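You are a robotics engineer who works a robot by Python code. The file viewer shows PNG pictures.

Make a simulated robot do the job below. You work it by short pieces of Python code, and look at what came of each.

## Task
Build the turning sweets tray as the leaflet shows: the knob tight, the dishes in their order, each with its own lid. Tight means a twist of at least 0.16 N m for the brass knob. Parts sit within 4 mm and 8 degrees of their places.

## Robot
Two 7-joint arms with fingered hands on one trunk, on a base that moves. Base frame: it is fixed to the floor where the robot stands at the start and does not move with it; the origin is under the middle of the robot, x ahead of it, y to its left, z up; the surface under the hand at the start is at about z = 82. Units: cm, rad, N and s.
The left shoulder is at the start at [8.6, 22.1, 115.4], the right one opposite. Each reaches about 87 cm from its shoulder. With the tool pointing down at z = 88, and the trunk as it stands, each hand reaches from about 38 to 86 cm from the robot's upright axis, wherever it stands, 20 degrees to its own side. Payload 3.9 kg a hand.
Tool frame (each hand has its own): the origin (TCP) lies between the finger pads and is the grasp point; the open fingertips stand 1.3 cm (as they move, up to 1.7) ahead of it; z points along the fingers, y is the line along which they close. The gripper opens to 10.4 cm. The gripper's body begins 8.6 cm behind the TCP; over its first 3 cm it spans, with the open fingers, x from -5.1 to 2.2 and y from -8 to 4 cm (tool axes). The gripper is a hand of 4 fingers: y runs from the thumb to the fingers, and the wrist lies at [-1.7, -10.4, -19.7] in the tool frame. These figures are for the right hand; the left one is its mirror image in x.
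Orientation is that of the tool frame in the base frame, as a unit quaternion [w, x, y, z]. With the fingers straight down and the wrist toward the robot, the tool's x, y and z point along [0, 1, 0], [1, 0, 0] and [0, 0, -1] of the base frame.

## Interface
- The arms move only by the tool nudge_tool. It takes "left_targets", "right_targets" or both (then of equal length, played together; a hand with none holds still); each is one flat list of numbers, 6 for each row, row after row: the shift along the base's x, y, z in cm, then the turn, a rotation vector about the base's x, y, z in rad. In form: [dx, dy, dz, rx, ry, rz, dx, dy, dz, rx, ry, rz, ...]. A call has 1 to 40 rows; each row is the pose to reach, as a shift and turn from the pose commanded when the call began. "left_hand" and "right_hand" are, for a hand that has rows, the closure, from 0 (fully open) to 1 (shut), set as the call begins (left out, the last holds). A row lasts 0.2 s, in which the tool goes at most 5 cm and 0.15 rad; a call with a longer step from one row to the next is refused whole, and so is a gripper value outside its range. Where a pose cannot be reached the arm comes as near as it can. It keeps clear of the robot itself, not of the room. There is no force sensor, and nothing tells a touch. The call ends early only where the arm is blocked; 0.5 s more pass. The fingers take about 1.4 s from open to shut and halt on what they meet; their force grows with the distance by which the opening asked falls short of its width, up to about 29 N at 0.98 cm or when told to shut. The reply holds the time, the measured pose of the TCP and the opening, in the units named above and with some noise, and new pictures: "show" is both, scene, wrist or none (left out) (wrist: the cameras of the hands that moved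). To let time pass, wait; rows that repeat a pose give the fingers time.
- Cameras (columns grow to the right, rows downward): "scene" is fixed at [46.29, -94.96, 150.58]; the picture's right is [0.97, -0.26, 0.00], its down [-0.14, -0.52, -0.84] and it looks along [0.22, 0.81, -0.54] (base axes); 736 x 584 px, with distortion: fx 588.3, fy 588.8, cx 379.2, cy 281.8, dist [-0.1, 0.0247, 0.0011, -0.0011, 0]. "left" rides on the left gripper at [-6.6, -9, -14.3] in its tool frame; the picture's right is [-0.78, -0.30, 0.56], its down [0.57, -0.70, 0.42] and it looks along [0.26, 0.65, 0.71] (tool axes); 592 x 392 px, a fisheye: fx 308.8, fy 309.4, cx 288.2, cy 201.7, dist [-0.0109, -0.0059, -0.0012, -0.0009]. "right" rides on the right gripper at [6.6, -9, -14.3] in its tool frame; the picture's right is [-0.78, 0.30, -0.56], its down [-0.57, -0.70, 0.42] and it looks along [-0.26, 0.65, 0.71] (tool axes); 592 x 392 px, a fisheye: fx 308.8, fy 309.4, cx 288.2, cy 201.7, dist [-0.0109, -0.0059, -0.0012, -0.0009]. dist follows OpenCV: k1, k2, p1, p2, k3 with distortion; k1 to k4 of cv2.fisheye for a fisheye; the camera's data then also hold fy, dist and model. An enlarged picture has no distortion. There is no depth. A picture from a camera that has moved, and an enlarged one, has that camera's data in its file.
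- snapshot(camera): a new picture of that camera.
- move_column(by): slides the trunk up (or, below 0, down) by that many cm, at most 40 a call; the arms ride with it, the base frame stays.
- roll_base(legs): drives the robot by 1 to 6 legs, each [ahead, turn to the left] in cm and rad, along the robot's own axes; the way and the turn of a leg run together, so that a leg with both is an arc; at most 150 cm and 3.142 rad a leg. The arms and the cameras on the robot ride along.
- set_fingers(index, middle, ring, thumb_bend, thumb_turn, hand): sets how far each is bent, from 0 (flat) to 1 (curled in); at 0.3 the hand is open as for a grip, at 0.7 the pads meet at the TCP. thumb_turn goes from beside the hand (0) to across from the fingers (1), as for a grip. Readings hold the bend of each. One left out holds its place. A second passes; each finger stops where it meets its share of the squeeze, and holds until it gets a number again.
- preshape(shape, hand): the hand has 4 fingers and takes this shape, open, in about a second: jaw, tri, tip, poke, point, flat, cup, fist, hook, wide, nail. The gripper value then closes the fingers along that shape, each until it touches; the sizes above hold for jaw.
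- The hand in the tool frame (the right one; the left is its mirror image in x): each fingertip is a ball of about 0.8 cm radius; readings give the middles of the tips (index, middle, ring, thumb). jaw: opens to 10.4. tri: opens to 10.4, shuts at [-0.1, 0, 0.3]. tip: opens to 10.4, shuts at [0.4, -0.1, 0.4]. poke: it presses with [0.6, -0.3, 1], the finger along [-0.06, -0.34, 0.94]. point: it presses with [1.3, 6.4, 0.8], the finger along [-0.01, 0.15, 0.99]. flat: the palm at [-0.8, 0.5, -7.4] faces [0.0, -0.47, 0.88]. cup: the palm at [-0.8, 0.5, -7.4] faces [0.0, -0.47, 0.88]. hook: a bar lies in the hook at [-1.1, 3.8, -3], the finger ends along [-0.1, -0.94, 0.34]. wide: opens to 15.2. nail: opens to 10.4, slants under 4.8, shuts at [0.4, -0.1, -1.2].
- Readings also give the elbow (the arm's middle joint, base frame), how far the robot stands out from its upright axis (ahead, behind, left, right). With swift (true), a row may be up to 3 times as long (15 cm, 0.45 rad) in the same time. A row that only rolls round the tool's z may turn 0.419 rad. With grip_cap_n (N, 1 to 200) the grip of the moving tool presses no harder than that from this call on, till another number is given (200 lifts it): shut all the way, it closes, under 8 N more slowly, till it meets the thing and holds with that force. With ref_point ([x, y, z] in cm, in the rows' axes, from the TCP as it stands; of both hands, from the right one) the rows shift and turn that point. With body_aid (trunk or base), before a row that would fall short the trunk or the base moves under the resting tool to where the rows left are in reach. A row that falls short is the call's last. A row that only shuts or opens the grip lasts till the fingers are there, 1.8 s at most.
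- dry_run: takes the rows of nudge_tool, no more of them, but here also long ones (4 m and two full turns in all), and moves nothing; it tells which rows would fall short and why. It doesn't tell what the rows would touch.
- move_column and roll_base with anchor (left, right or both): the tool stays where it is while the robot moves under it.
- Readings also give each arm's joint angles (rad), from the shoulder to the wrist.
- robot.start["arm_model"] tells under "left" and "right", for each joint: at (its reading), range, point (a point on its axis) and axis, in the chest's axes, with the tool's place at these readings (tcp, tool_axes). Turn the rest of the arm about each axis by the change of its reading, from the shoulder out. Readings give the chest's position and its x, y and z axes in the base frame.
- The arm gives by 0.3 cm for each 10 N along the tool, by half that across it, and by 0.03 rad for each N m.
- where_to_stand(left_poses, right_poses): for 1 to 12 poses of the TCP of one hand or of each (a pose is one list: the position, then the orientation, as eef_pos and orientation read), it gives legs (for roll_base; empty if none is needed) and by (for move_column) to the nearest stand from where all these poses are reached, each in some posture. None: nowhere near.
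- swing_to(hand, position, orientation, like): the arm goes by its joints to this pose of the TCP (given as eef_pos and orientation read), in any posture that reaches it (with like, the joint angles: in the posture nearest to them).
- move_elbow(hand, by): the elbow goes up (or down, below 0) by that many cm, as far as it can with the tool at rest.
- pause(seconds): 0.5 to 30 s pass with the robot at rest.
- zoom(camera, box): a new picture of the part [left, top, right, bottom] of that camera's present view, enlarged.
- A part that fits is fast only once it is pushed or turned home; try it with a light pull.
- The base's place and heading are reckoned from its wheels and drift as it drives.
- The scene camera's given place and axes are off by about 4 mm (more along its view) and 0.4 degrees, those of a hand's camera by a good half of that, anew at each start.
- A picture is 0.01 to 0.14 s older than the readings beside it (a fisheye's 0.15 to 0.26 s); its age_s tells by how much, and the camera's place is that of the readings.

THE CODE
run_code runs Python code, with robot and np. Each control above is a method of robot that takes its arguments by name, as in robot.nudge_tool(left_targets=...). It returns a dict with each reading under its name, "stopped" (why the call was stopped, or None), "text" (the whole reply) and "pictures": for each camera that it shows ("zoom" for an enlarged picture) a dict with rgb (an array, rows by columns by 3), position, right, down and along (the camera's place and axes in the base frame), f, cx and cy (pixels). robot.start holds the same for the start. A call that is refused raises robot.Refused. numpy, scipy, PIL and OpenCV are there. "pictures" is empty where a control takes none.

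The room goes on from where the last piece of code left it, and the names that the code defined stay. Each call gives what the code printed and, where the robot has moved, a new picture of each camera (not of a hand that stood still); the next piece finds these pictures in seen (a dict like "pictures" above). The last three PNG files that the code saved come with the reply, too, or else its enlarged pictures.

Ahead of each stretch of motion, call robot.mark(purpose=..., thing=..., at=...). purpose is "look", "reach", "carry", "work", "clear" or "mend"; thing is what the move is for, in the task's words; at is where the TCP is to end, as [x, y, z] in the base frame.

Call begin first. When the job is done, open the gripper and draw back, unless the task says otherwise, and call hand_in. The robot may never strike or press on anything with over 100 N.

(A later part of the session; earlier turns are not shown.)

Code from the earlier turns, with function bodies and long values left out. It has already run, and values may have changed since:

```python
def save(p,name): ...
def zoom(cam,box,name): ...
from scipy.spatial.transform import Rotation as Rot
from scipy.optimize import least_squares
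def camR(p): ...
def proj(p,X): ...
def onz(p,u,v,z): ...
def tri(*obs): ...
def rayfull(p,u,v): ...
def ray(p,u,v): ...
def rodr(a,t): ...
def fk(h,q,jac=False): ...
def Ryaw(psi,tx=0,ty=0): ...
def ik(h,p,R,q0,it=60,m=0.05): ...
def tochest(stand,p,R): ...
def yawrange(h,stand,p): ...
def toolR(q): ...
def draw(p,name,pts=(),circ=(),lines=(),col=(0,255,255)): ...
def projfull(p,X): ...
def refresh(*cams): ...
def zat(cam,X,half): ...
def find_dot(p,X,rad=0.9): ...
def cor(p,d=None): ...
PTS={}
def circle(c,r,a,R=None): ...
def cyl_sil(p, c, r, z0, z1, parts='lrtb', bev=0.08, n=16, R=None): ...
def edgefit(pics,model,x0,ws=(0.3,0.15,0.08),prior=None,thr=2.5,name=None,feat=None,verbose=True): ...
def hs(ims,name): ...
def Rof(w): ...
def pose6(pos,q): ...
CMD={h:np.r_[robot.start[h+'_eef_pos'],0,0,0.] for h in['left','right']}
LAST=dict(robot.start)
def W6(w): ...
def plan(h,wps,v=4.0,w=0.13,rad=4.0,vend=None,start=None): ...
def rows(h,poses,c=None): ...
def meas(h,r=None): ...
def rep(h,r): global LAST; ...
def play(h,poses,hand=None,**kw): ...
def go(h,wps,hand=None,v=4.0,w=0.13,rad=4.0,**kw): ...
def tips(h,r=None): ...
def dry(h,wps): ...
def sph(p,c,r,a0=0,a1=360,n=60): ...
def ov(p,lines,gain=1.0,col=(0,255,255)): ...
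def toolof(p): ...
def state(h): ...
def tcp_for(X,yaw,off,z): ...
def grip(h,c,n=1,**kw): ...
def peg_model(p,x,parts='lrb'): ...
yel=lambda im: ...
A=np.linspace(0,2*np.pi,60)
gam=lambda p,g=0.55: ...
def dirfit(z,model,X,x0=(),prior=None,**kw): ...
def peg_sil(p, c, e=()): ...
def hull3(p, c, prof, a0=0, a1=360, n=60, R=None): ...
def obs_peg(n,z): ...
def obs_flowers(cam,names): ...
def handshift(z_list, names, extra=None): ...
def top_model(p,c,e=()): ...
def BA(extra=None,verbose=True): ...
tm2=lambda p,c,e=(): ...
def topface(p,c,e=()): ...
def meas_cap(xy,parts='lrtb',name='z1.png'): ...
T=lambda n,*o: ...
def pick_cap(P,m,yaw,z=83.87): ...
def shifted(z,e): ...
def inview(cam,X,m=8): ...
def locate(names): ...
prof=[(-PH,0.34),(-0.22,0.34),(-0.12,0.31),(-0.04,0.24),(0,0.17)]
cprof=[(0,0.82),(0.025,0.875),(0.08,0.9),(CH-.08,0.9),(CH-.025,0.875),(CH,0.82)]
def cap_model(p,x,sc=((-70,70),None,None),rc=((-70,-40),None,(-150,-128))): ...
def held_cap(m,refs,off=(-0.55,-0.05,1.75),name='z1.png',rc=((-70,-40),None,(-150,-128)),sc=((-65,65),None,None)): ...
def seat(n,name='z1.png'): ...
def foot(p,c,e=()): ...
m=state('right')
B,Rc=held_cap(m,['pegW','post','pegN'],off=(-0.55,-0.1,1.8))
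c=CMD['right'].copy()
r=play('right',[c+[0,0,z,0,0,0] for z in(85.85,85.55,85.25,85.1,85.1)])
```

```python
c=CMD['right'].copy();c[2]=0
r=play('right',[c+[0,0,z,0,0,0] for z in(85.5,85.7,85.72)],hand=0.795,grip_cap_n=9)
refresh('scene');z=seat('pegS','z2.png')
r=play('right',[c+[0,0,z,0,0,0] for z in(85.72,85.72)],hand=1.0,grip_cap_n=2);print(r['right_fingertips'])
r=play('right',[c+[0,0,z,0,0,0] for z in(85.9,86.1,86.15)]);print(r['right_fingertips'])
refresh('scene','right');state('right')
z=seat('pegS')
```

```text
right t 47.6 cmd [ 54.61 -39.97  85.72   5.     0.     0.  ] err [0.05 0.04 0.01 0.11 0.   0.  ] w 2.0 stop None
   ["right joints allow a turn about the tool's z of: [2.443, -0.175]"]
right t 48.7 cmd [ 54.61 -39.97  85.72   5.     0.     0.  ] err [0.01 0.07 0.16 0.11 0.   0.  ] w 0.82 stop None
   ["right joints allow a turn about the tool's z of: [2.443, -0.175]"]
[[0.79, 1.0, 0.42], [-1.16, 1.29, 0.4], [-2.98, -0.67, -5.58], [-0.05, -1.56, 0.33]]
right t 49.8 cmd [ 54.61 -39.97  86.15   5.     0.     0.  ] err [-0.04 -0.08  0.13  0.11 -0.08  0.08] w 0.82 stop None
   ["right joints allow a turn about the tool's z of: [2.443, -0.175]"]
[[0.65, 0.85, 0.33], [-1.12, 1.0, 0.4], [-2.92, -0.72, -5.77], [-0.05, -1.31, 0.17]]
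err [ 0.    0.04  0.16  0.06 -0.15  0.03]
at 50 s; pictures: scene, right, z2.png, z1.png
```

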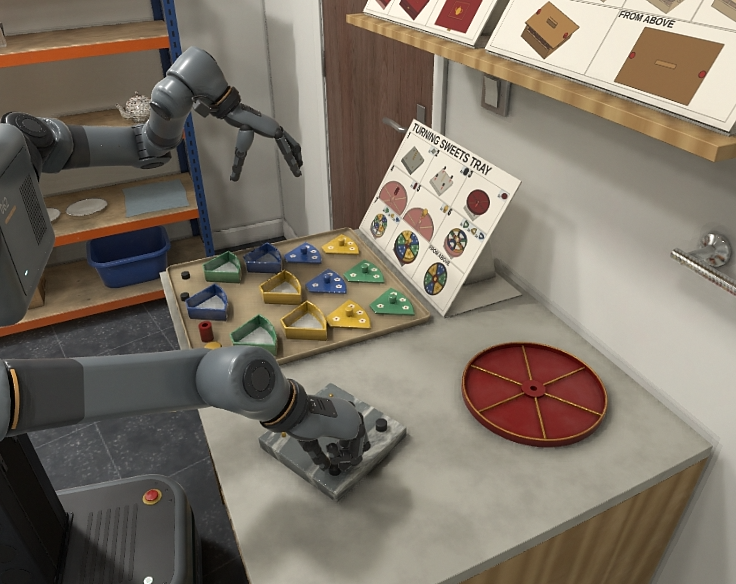

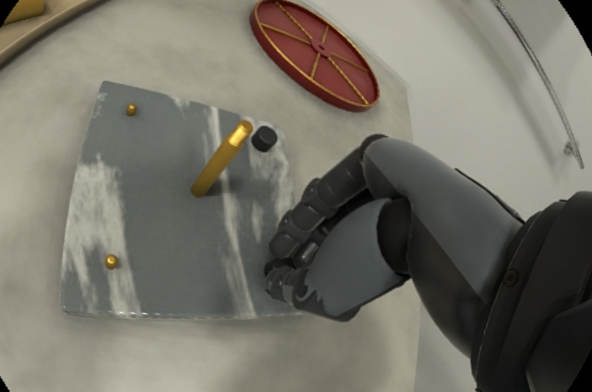

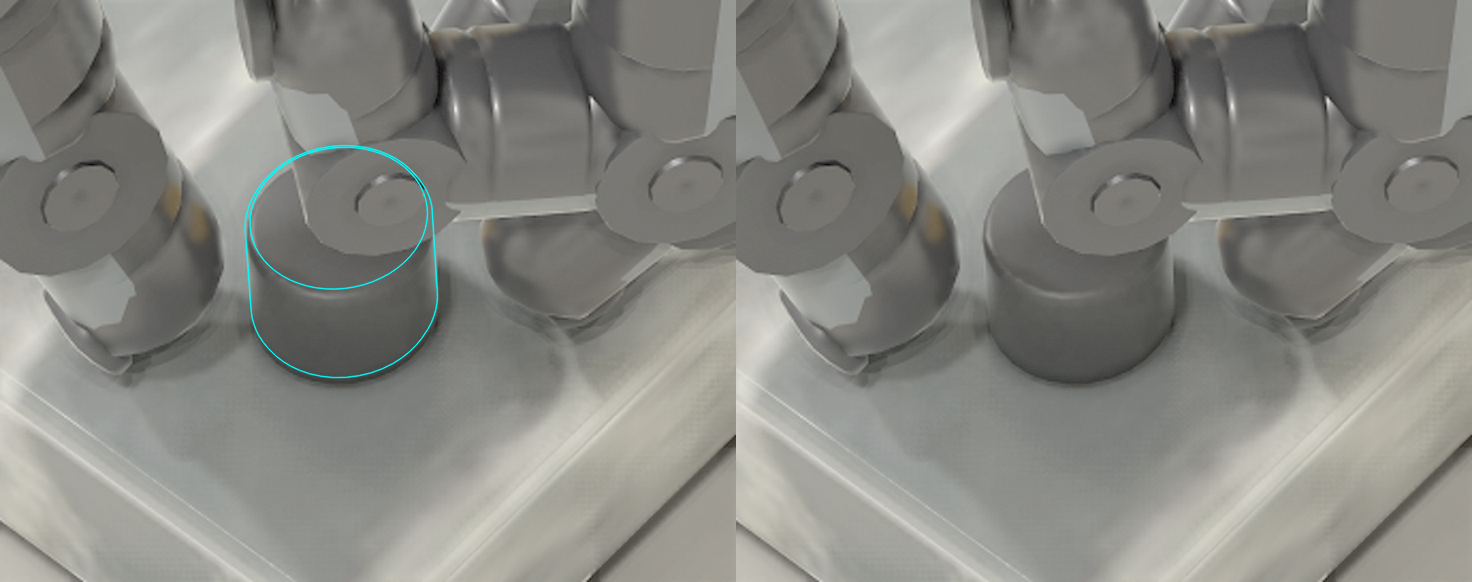

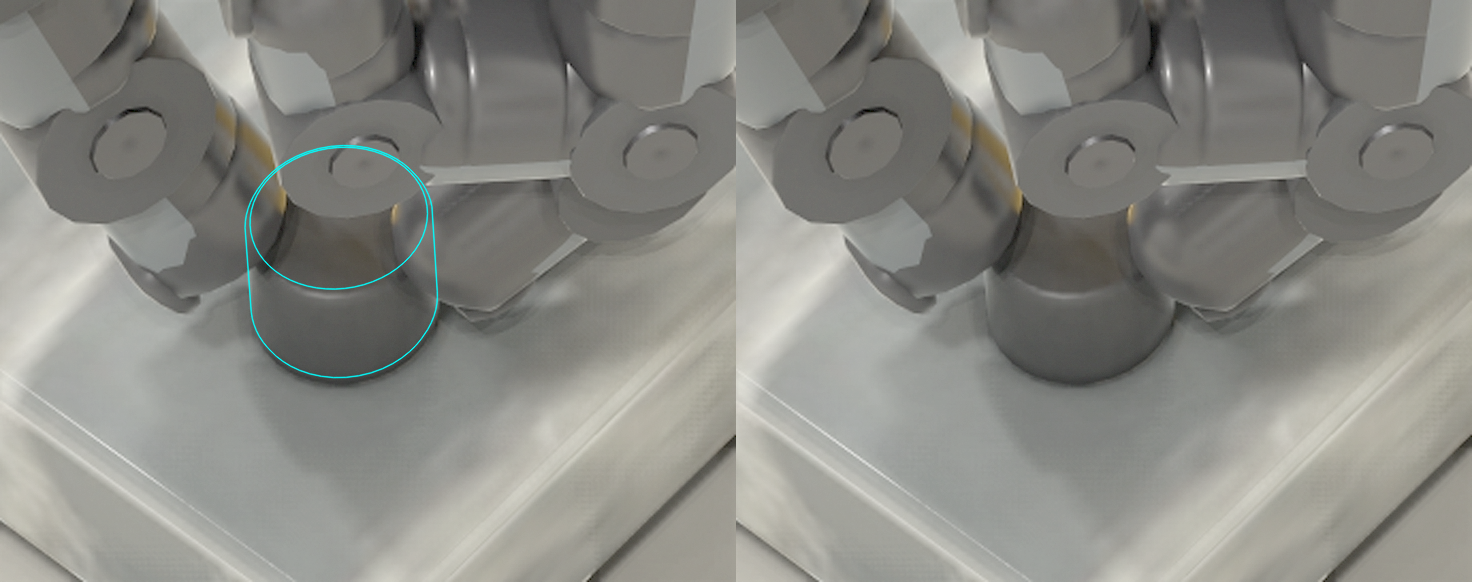

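```python
robot.mark(purpose='mend',thing='first black cap, 1 mm short of home',at=[63.05,-33.9,85.1])
c=CMD['right'].copy()
go('right',[c+[0,0,2.3,0,0,0],[62.5,-38.5,88.5,5],[63.05,-33.9,88,5],[63.05,-33.9,86.2,5]],hand=0.77,v=2.5,rad=2,grip_cap_n=20)
refresh('scene','right');state('right')
z=seat('pegE')
```

```text
right t 52.0 cmd [ 63.05 -33.9   86.2    5.     0.     0.  ] err [ 0.02 -0.08  0.05  0.11  0.    0.  ] w 2.25 stop None
   ["right joints allow a turn about the tool's z of: [2.793, -1.92]"]
err [ 0.07 -0.02  0.16  0.05 -0.12 -0.03]
at 52 s; pictures: scene, right, z1.png
```

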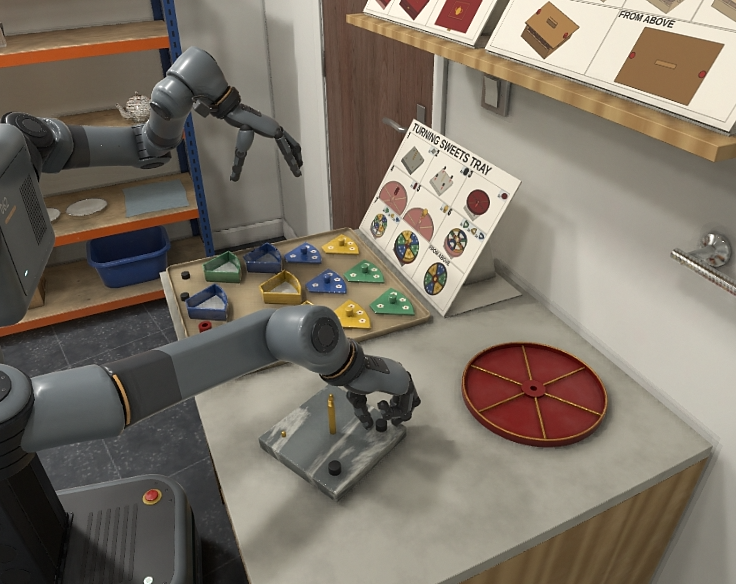

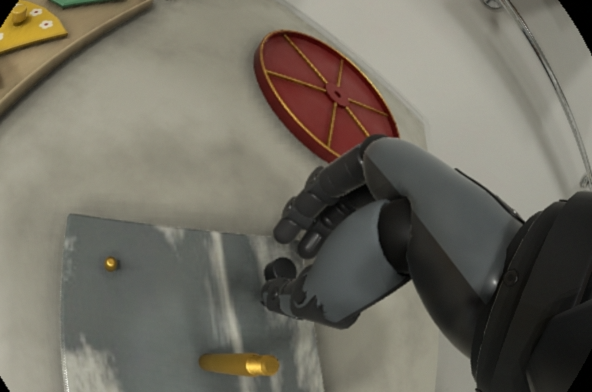

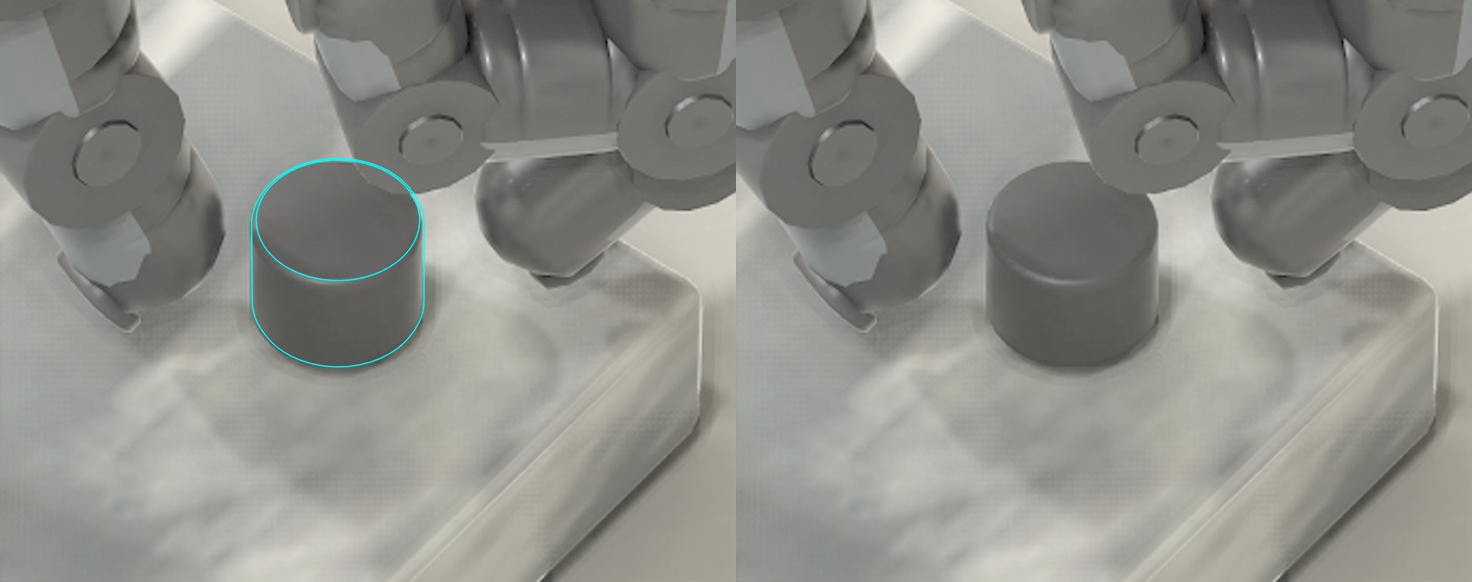

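```python
c=CMD['right'].copy();c[2]=0
r=play('right',[c+[0,0,z,0,0,0] for z in(86.0,85.95)],hand=1.0,grip_cap_n=20);print(r['right_fingertips'])
r=play('right',[c+[0,0,z,0,0,0] for z in(85.65,85.35,85.05,84.9,84.9)]);print(r['right_fingertips'])
refresh('scene','right');state('right');z=seat('pegE','z2.png')
r=play('right',[c+[0,0,z,0,0,0] for z in(85.3,85.6,85.85,86.05,86.2)],hand=1.0,grip_cap_n=2.5);print(r['right_fingertips'])
refresh('scene','right');state('right');z=seat('pegE')
```

```text
right t 52.8 cmd [ 63.05 -33.9   85.95   5.     0.     0.  ] err [ 0.02 -0.11  0.23  0.11  0.    0.  ] w 0.98 stop None
   ["right joints allow a turn about the tool's z of: [2.793, -1.92]"]
[[0.86, 1.08, 0.35], [-1.16, 1.18, 0.49], [-3.06, -0.72, -5.47], [-0.09, -1.59, 0.3]]
right t 54.3 cmd [ 63.05 -33.9   84.9    5.     0.     0.  ] err [ 0.05  0.08  0.88  0.11 -0.4  -0.1 ] w 0.9 stop None
   ["right joints allow a turn about the tool's z of: [2.793, -1.745]"]
[[0.78, 0.89, 0.39], [-1.05, 1.12, 0.44], [-3.07, -0.69, -5.92], [-0.04, -1.44, 0.33]]
err [ 0.18  0.03  0.91  0.   -0.48 -0.05]
right t 55.8 cmd [ 63.05 -33.9   86.2    5.     0.     0.  ] err [ 0.07 -0.13  0.06  0.03  0.08  0.08] w 0.9 stop None
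   ["right joints allow a turn about the tool's z of: [2.793, -1.92]"]
[[0.85, 0.86, 0.3], [-1.09, 1.04, 0.38], [-3.04, -0.59, -6.05], [0.01, -1.33, 0.15]]
err [ 0.09 -0.09  0.22 -0.08 -0.01  0.05]
at 56 s; pictures: scene, right, z2.png, z1.png
```

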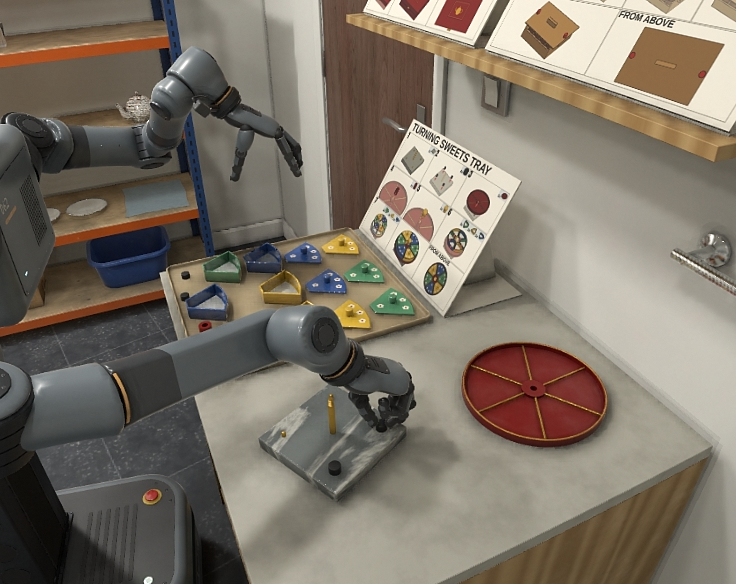

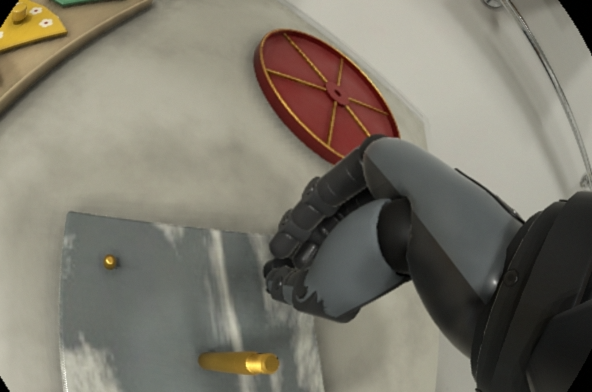

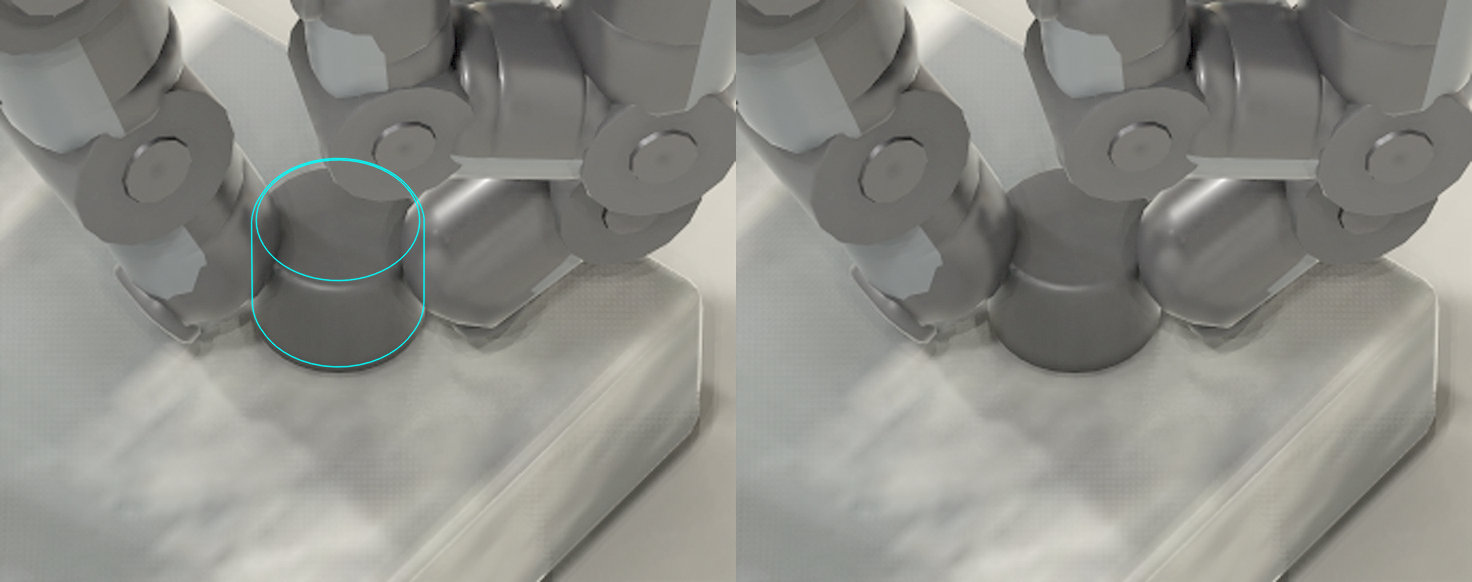

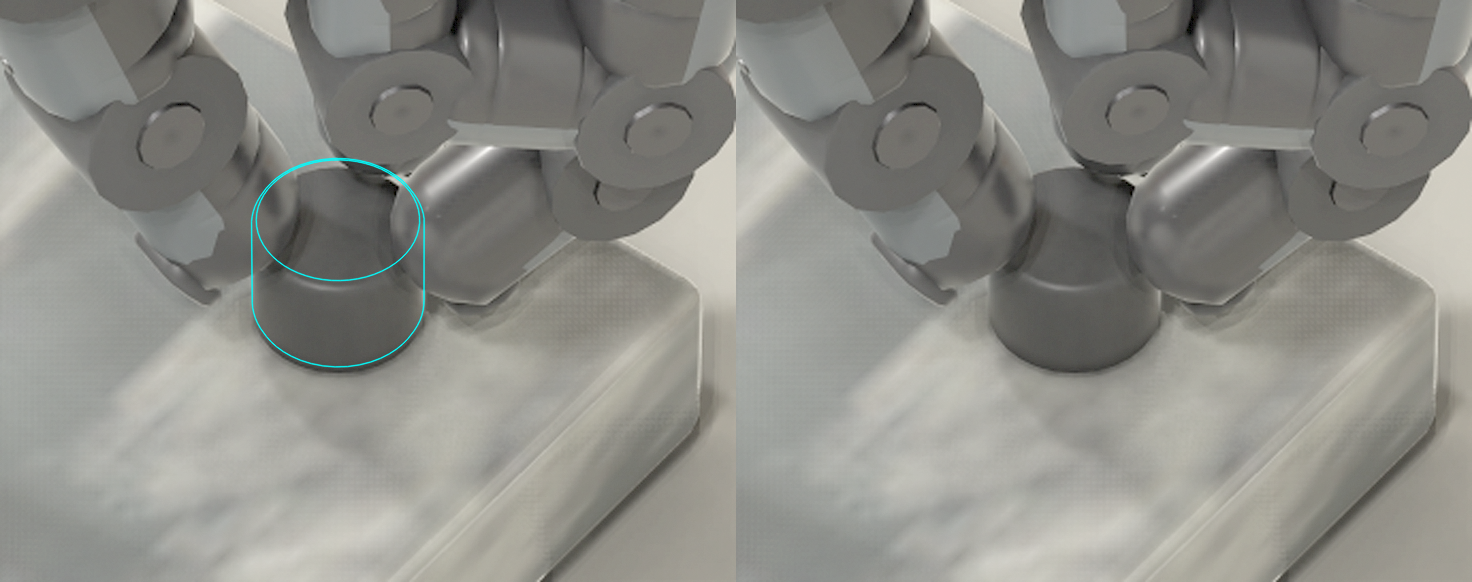

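```python
robot.mark(purpose='reach',thing='third black cap',at=[33.5,21.6,84.1])
c=CMD['right'].copy()
g=tcp_for([33.57,21.73],38,(-0.1,0.05),87.5)
go('right',[c+[0,0,8,0,0,0],[55,-10,96,18],[42,14,94,35],g],rad=6,hand=0.765,grip_cap_n=9)
P,m=meas_cap([33.57,21.73])
```

```text
right t 60.4 cmd [33.47 21.78 87.5  38.    0.    0.  ] err [-0.02 -0.15  0.16 -0.1  -0.15 -0.31] w 2.49 stop None
   ["right joints allow a turn about the tool's z of: [1.047, -1.571]"]
err [-0.06 -0.01  0.22 -0.15 -0.07 -0.18]
fit [-0.121 -0.08 ] n [90] med 0.006
cap at [33.662 21.608 82.68 ]
at 60 s; pictures: scene, right, z1.png
```

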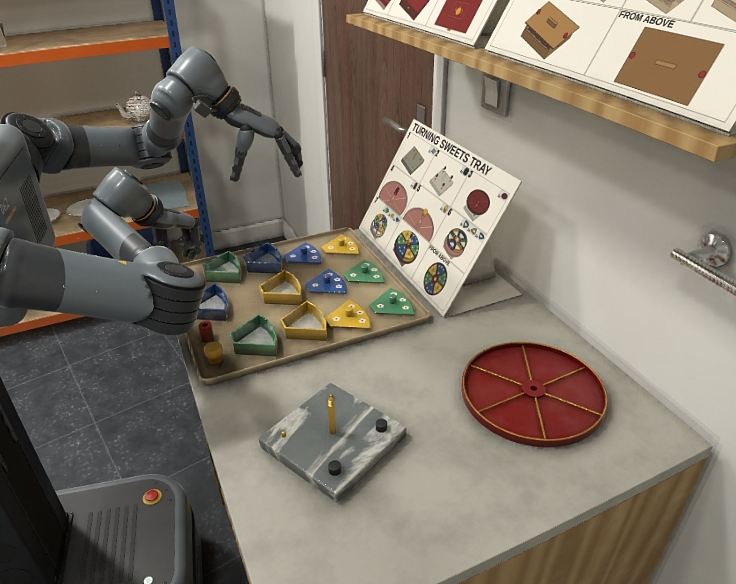

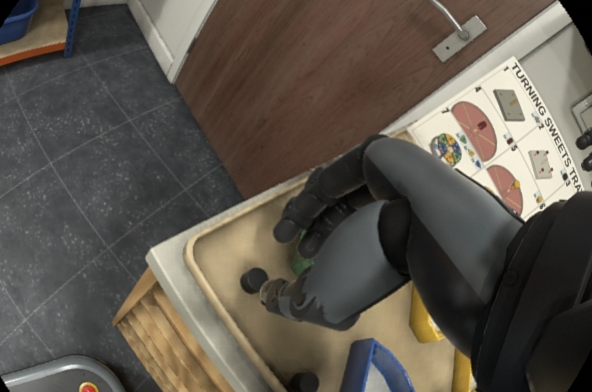

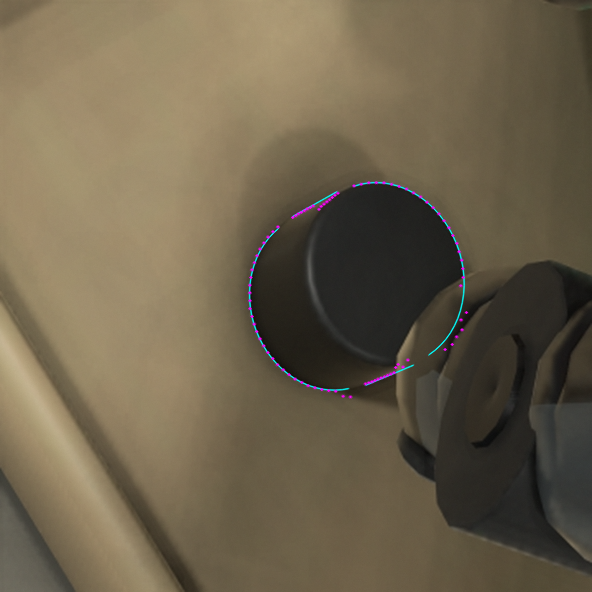

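```python
g=np.array(tcp_for([33.61,21.68],38,(-0.1,0.05),84.07))
go('right',[[g[0],g[1],85.8,38],g],v=2.0,rad=1.2)
r=play('right',[CMD['right']]*2,hand=1.0,grip_cap_n=8);print(r['right_fingertips'])
robot.mark(purpose='carry',thing='third black cap',at=[57.05,-25.3,85.9])
c=CMD['right'].copy()
r=play('right',[c+[0,0,z,0,0,0] for z in(0.4,1.2,2.6,4.0)]);print(r['right_fingertips'])
refresh('scene','right');m=state('right')
b=zat('right',m[:3]-[0,0,1.4],2);save(gam(b),'z1.png')
```

```text
right t 61.7 cmd [33.51 21.73 84.07 38.    0.    0.  ] err [-0.03 -0.17  0.12 -0.1  -0.1  -0.21] w 2.49 stop None
   ["right joints allow a turn about the tool's z of: [1.396, -2.793]"]
right t 63.0 cmd [33.51 21.73 84.07 38.    0.    0.  ] err [-0.02 -0.17  0.16 -0.1  -0.1  -0.21] w 1.04 stop None
   ["right joints allow a turn about the tool's z of: [1.396, -2.793]"]
[[0.75, 1.01, 0.38], [-1.11, 1.23, 0.43], [-2.94, -0.7, -5.71], [0.01, -1.46, 0.34]]
right t 64.3 cmd [33.51 21.73 88.07 38.    0.    0.  ] err [-0.01  0.04  0.03 -0.21 -0.15 -0.31] w 0.01 stop None
   ["right joints allow a turn about the tool's z of: [1.047, -1.571]"]
[[0.69, 0.5, 0.44], [-1.08, 0.46, 0.41], [-2.94, -0.64, -5.38], [-0.03, -0.84, 0.34]]
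err [-0.09  0.07  0.23 -0.28 -0.15 -0.17]
at 64 s; pictures: scene, right, z1.png
```

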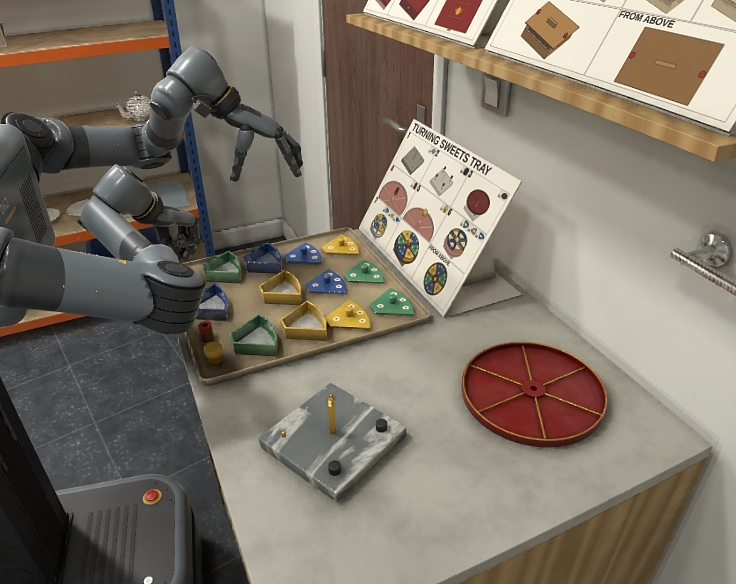

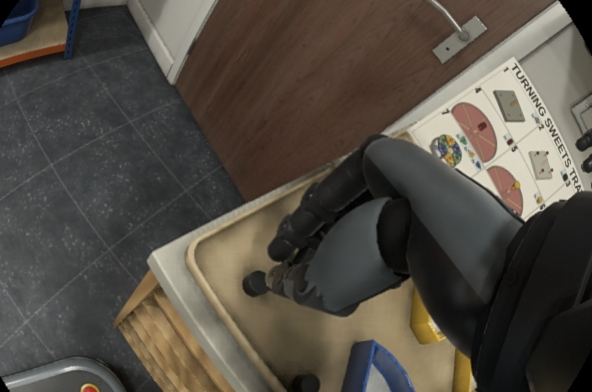

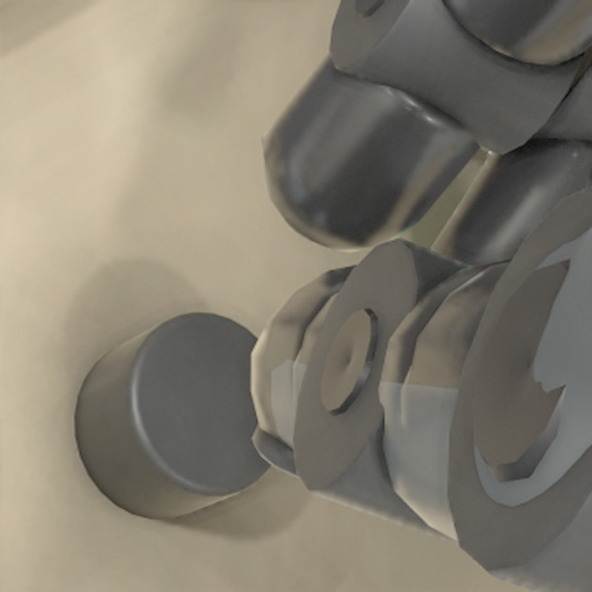

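```python
robot.mark(purpose='mend',thing='third black cap, slipped from the pinch',at=[33.6,21.6,83.8])
P,m=meas_cap([33.7,21.4],parts='lb')
g=np.array(tcp_for(P,38,(-0.05,0.05),83.78))
c=CMD['right'].copy()
play('right',[c,[g[0],g[1],87,38],[g[0],g[1],85.5,38],[g[0],g[1],84.4,38],g],hand=0.765)
r=play('right',[CMD['right']]*2,hand=1.0,grip_cap_n=10);print(r['right_fingertips'])
robot.mark(purpose='carry',thing='third black cap',at=[57.05,-25.3,85.9])
c=CMD['right'].copy()
r=play('right',[c+[0,0,z,0,0,0] for z in(0.4,1.2,2.6,4.0)]);print(r['right_fingertips'])
refresh('scene','right');m=state('right')
b=zat('right',m[:3]-[0,0,1.4],2);save(gam(b),'z2.png')
```

```text
err [-0.09  0.07  0.23 -0.28 -0.15 -0.17]
fit [-0.278  0.104] n [48] med 0.007
cap at [34.047 21.382 82.68 ]
right t 66.4 cmd [33.98 21.39 83.78 38.    0.    0.  ] err [-0.12 -0.06  0.16  0.05 -0.2  -0.16] w 2.53 stop None
   ["right joints allow a turn about the tool's z of: [1.396, -2.793]"]
right t 67.9 cmd [33.98 21.39 83.78 38.    0.    0.  ] err [-0.11 -0.06  0.13  0.05 -0.2  -0.16] w 1.19 stop None
   ["right joints allow a turn about the tool's z of: [1.396, -2.793]"]
[[0.79, 1.34, 0.4], [-1.14, 0.89, 0.35], [-2.99, -0.65, -5.78], [-0.02, -1.55, 0.18]]
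right t 69.2 cmd [33.98 21.39 87.78 38.    0.    0.  ] err [-0.1   0.1  -0.01  0.05 -0.15 -0.05] w 1.07 stop None
   ["right joints allow a turn about the tool's z of: [1.222, -1.571]"]
[[0.79, 1.34, 0.4], [-1.14, 0.89, 0.35], [-2.98, -0.51, -6.41], [-0.02, -1.41, 0.21]]
err [-0.12 -0.1   0.09 -0.24 -0.1  -0.08]
at 69 s; pictures: scene, right, z1.png, z2.png
```

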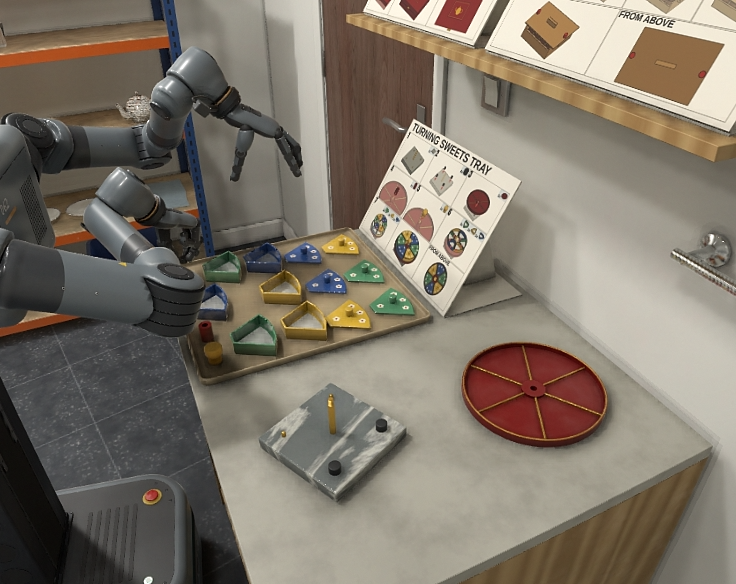

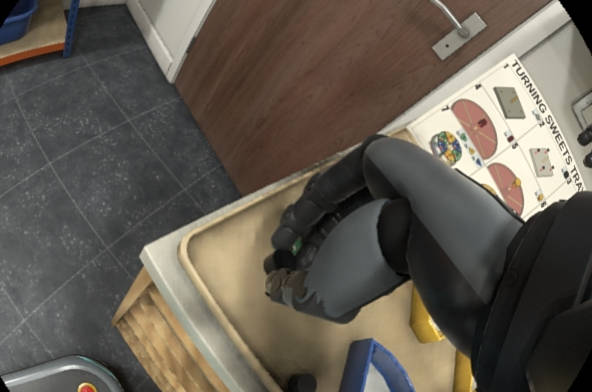

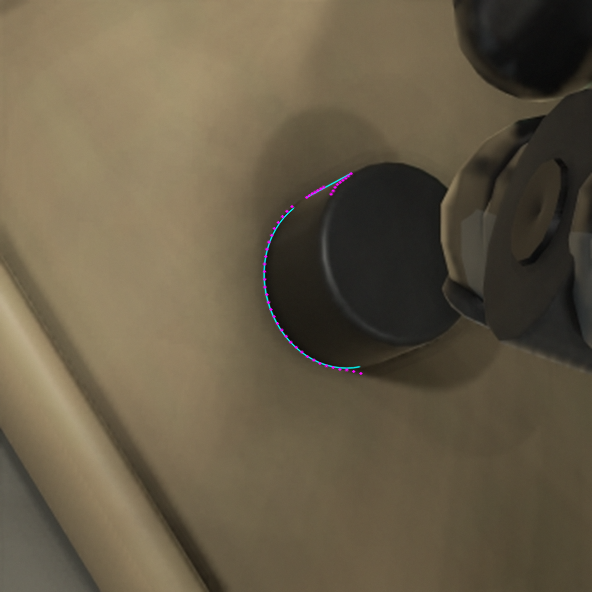

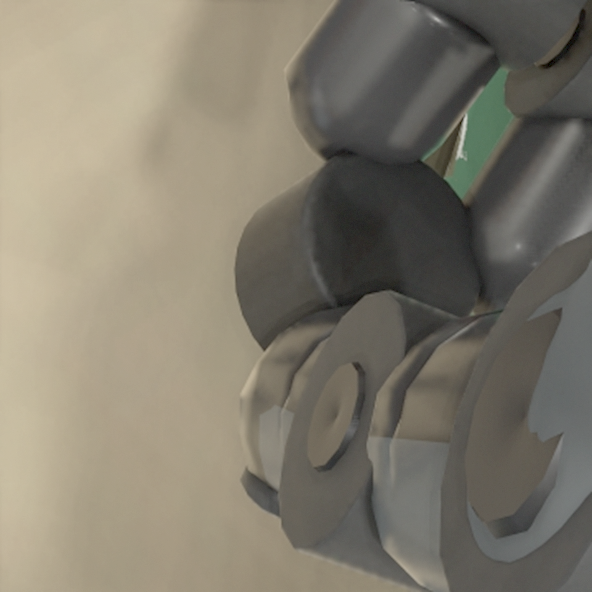

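```python
g=tcp_for(PTS['pegN'],5,(-0.1,0.0),88.6)
go('right',[[37,17,94,35],[50,-4,95,18],[g[0],g[1]+2,93,5],g],rad=6)
print(LAST['right_fingertips'])
refresh('scene','right');m=state('right')
X=m[:3]+Rof(m)@np.array([-0.1,0,1.8])
a=zat('scene',X-[0,0,.5],2.5);b=zat('right',X-[0,0,.5],2.5)
hs([ov(gam(cor(f)),[hull3(cor(f),X,cprof),hull3(cor(f),PTS['pegN'],prof)]) for f in(a,b)],'z1.png')
```

```text
right t 73.0 cmd [ 57.08 -25.76  88.6    5.     0.     0.  ] err [ 0.12 -0.17  0.   -0.22 -0.16 -0.17] w 0.99 stop None
   ["right joints allow a turn about the tool's z of: [2.094, -3.665]"]
[[0.73, 1.32, 0.38], [-1.09, 0.79, 0.3], [-3.0, -0.44, -6.39], [-0.04, -1.27, 0.18]]
err [ 0.16 -0.15 -0.03 -0.22 -0.11 -0.15]
at 73 s; pictures: scene, right, z1.png
```

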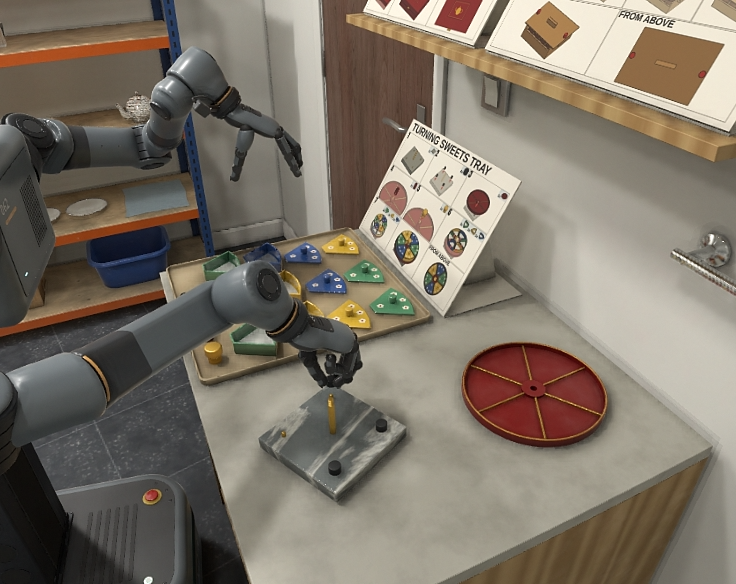

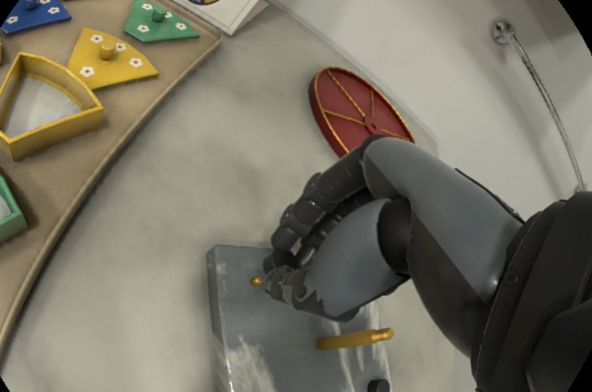

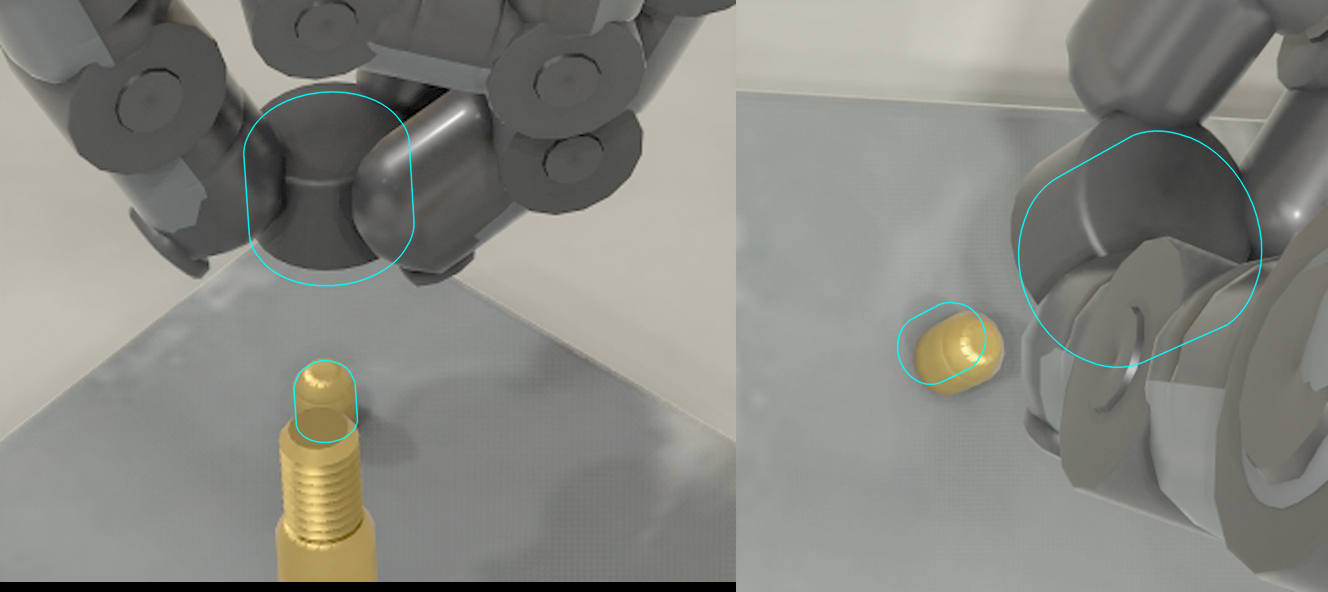

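```python
CH=1.25
cprof=[(0,0.82),(0.025,0.875),(0.08,0.9),(CH-.08,0.9),(CH-.025,0.875),(CH,0.82)]
B,Rc=held_cap(m,['pegN','post'],off=(0.1,-0.1,1.8),rc=((-65,-5),None,(-172,-140)),sc=((-45,25),None,(165,215)));print(PTS['pegN']-B)
```

```text
pegN seen off by [ 0.01 -0.21  0.  ]
post seen off by [ 0.04 -0.17  0.  ]
e [-0.052  0.192  0.045  0.001 -0.001 -0.   ]
fit [ 57.498 -25.663  86.691   0.009  -0.067] n [34, 30] med 0.01
cap bottom [ 57.498 -25.663  86.691] in tool [0.225 0.274 1.884] axis [-0.067 -0.009  0.998]
[-0.412 -0.191 -2.093]
at 73 s; pictures: z1.png
```

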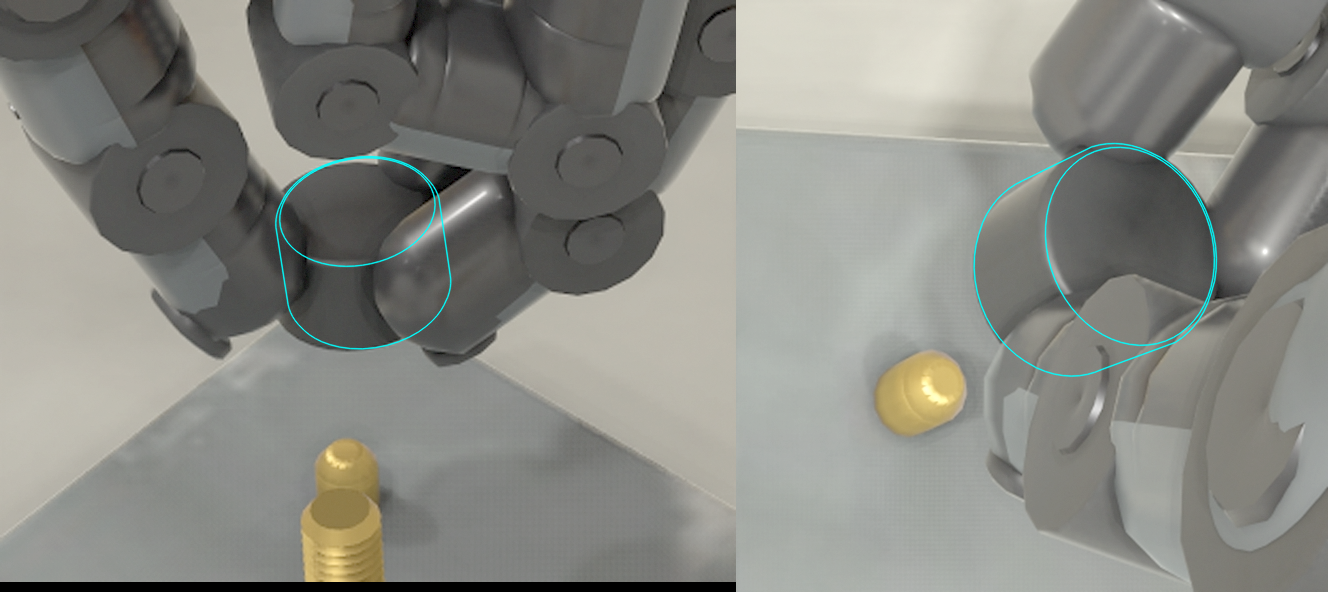

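```python
def held_cap(m,refs,off=(-0.55,-0.05,1.75),name='z1.png',rc=((-70,-40),None,(-150,-128)),sc=((-65,65),None,None),x0=None):
    global HP
    ob,nm=locate(refs);e=handshift(ob,nm);print('e',e.round(3))
    X=m[:3]+Rof(m)@np.array(off);a=zat('scene',X+[0,0,.5],1.6);b=zat('right',X+[0,0,.5],1.6);pb_=gam(shifted(b,e));pa_=gam(cor(a));HP=(pa_,pb_)
    # scene first, on its own, then both
    u,y=dirfit(gam(a),lambda p,c,t:cap_model(p,np.r_[c,0,0],sc=(sc[0],None,None)),X,ws=(0.3,0.15,0.08),thr=1.5,verbose=False)
    o,d=ray(pa_,*u);X1=o+d*((X-o)@d)
    t=edgefit([pb_],lambda p,t:cap_model(p,np.r_[X1+t[0]*d,0,0],rc=(rc[0],None,None)),[0.],ws=(0.35,0.15,0.08),thr=1.5,verbose=False)
    x=edgefit([pa_,pb_],lambda p,x:cap_model(p,x,sc=sc,rc=rc),[*(X1+t[0]*d),0,0] if x0 is None else x0,ws=(0.1,0.06,0.05),thr=1.5,prior=lambda x:[x[3]/0.15,x[4]/0.15],name='z3.png')
    R=Rot.from_rotvec([x[3],x[4],0]).as_matrix();B=x[:3];print('cap bottom',B,'in tool',Rof(m).T@(B-m[:3]),'axis',R[:,2])
    hs([ov(p,[hull3(p,B,cprof,R=R),circle(B+R[:,2]*(CH-.02),0.85,A,R)]) for p in(pa_,pb_)],name);return B,R
B,Rc=held_cap(m,['pegN','post'],off=(0.1,0.1,1.8),rc=((-65,-5),None,(-172,-140)),sc=((-55,25),None,(165,235)));print(PTS['pegN']-B)
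```

```text
pegN seen off by [ 0.01 -0.21  0.  ]
post seen off by [ 0.04 -0.17  0.  ]
e [-0.052  0.193  0.046  0.001 -0.001 -0.   ]
fit [ 57.466 -25.687  86.707   0.002  -0.161] n [49, 21] med 0.008
cap bottom [ 57.466 -25.687  86.707] in tool [0.204 0.241 1.868] axis [-0.16  -0.002  0.987]
[-0.381 -0.168 -2.11 ]
at 73 s; pictures: z3.png, z1.png
```

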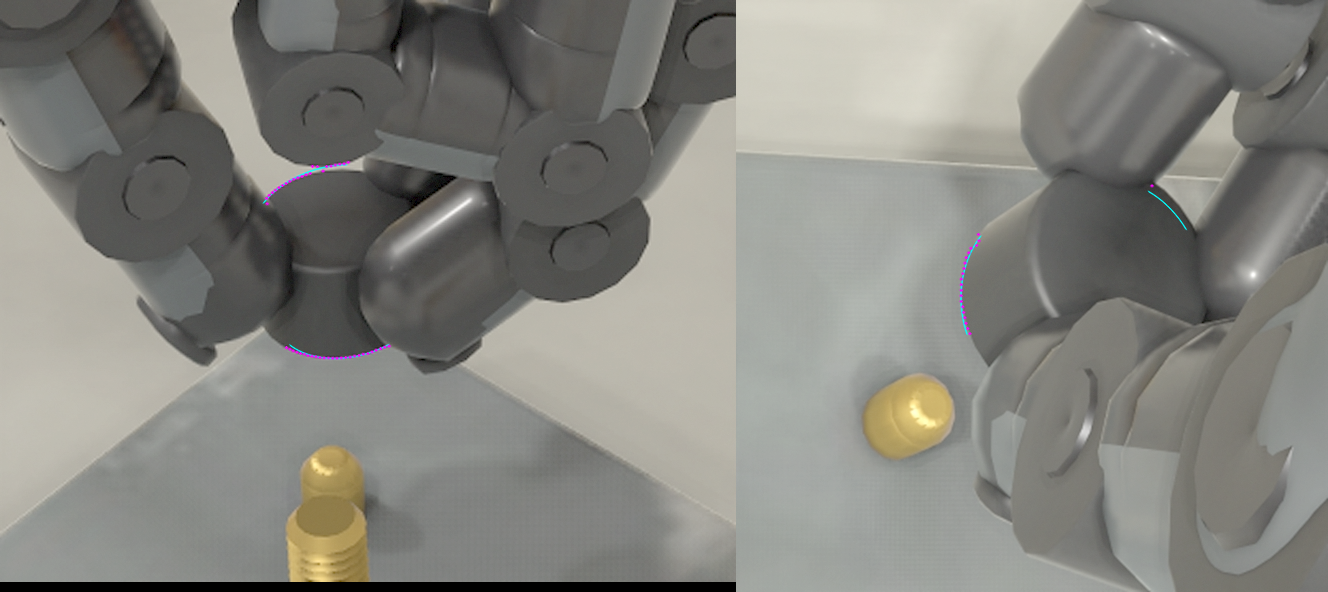

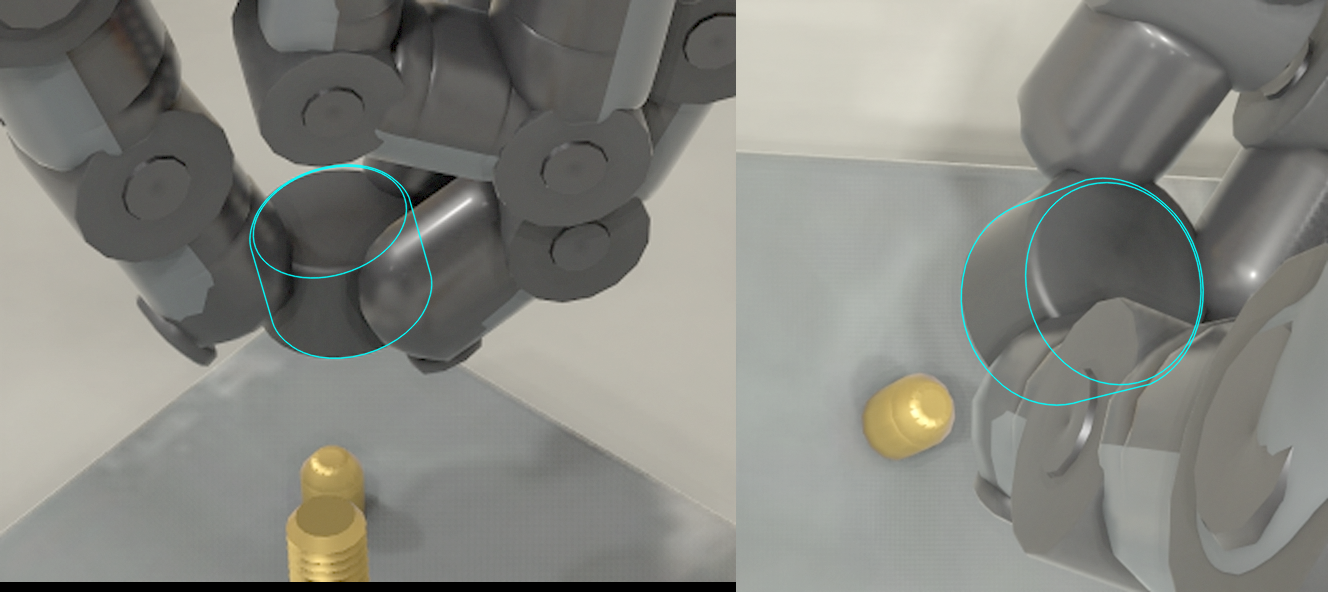

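```python
def pdist(poly,pts):
    a=poly[:-1][None];b=poly[1:][None];p=np.array(pts,float)[:,None];ab=b-a;t=np.clip(((p-a)*ab).sum(-1)/((ab*ab).sum(-1)+1e-9),0,1)
    d=p-(a+t[...,None]*ab);dn=np.linalg.norm(d,axis=-1);k=dn.argmin(1);i=np.arange(len(k))
    return dn[i,k]*np.sign(ab[0,k,0]*d[i,k,1]-ab[0,k,1]*d[i,k,0])
SP=[[(264,328),(290,349),(335,358),(388,347),(266,203),(290,180),(330,171),(365,175),(400,194)],[(226,295),(232,258),(243,234),(231,333),(250,362),(270,213),(310,188),(340,171),(420,187),(445,215),(460,245),(467,290)]]
HL=[[(300,267),(325,271),(357,269)],[(296,240),(303,280),(318,313)]]
nn=np.cross(B-HP[0]['position'],B-HP[1]['position']);nn/=np.linalg.norm(nn);print(nn)
def rs(x,free):
    R=Rot.from_rotvec([x[3],x[4],0]).as_matrix();r=[]
    for k,p in enumerate(HP):
        c=x[:3]+(x[5]*nn if k else 0)
        r+=[pdist(proj(p,hull3(p,c,cprof,R=R,n=120)),SP[k]),0.5*pdist(proj(p,circle(c+R[:,2]*(CH-.01),0.84,np.linspace(0,6.29,90),R)),HL[k])]
    return np.r_[np.concatenate(r),x[5]*free]
for free in(100,0.1):
    s=least_squares(rs,[*B,0,0,0],args=(free,),x_scale=0.1);print(s.x,s.fun.round(1))
x=s.x;R=Rot.from_rotvec([x[3],x[4],0]).as_matrix()
hs([ov(p,[hull3(p,x[:3]+k*x[5]*nn,cprof,R=R),circle(x[:3]+k*x[5]*nn+R[:,2]*(CH-.01),0.84,A,R),hull3(p,PTS['pegN'],prof)]) for k,p in enumerate(HP)],'z1.png')
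```

```text
[-0.86  -0.264 -0.436]
[ 57.343 -25.721  86.663  -0.032   0.009  -0.071] [ 1.8 -0.3 -1.5 -0.5 -1.1  2.  -0.3 -2.8 -5.5  0.2  0.1  0.4 -0.9 -0.6  1.6  1.  -2.3  1.1 -0.1  0.1  2.5  1.1  0.3 -0.8  1.3 -0.2 -0.3 -7.1]
[ 57.319 -25.723  86.66   -0.035   0.006  -0.106] [-0.5 -1.9 -2.1  0.1 -2.6  1.6  0.2 -1.7 -3.4 -0.4 -0.2  0.5 -0.7 -0.8  1.1  1.6 -1.4  0.2 -1.1 -1.1  1.3  0.2 -0.4 -1.   1.1 -0.2 -0.1 -0. ]
at 73 s; pictures: z1.png
```

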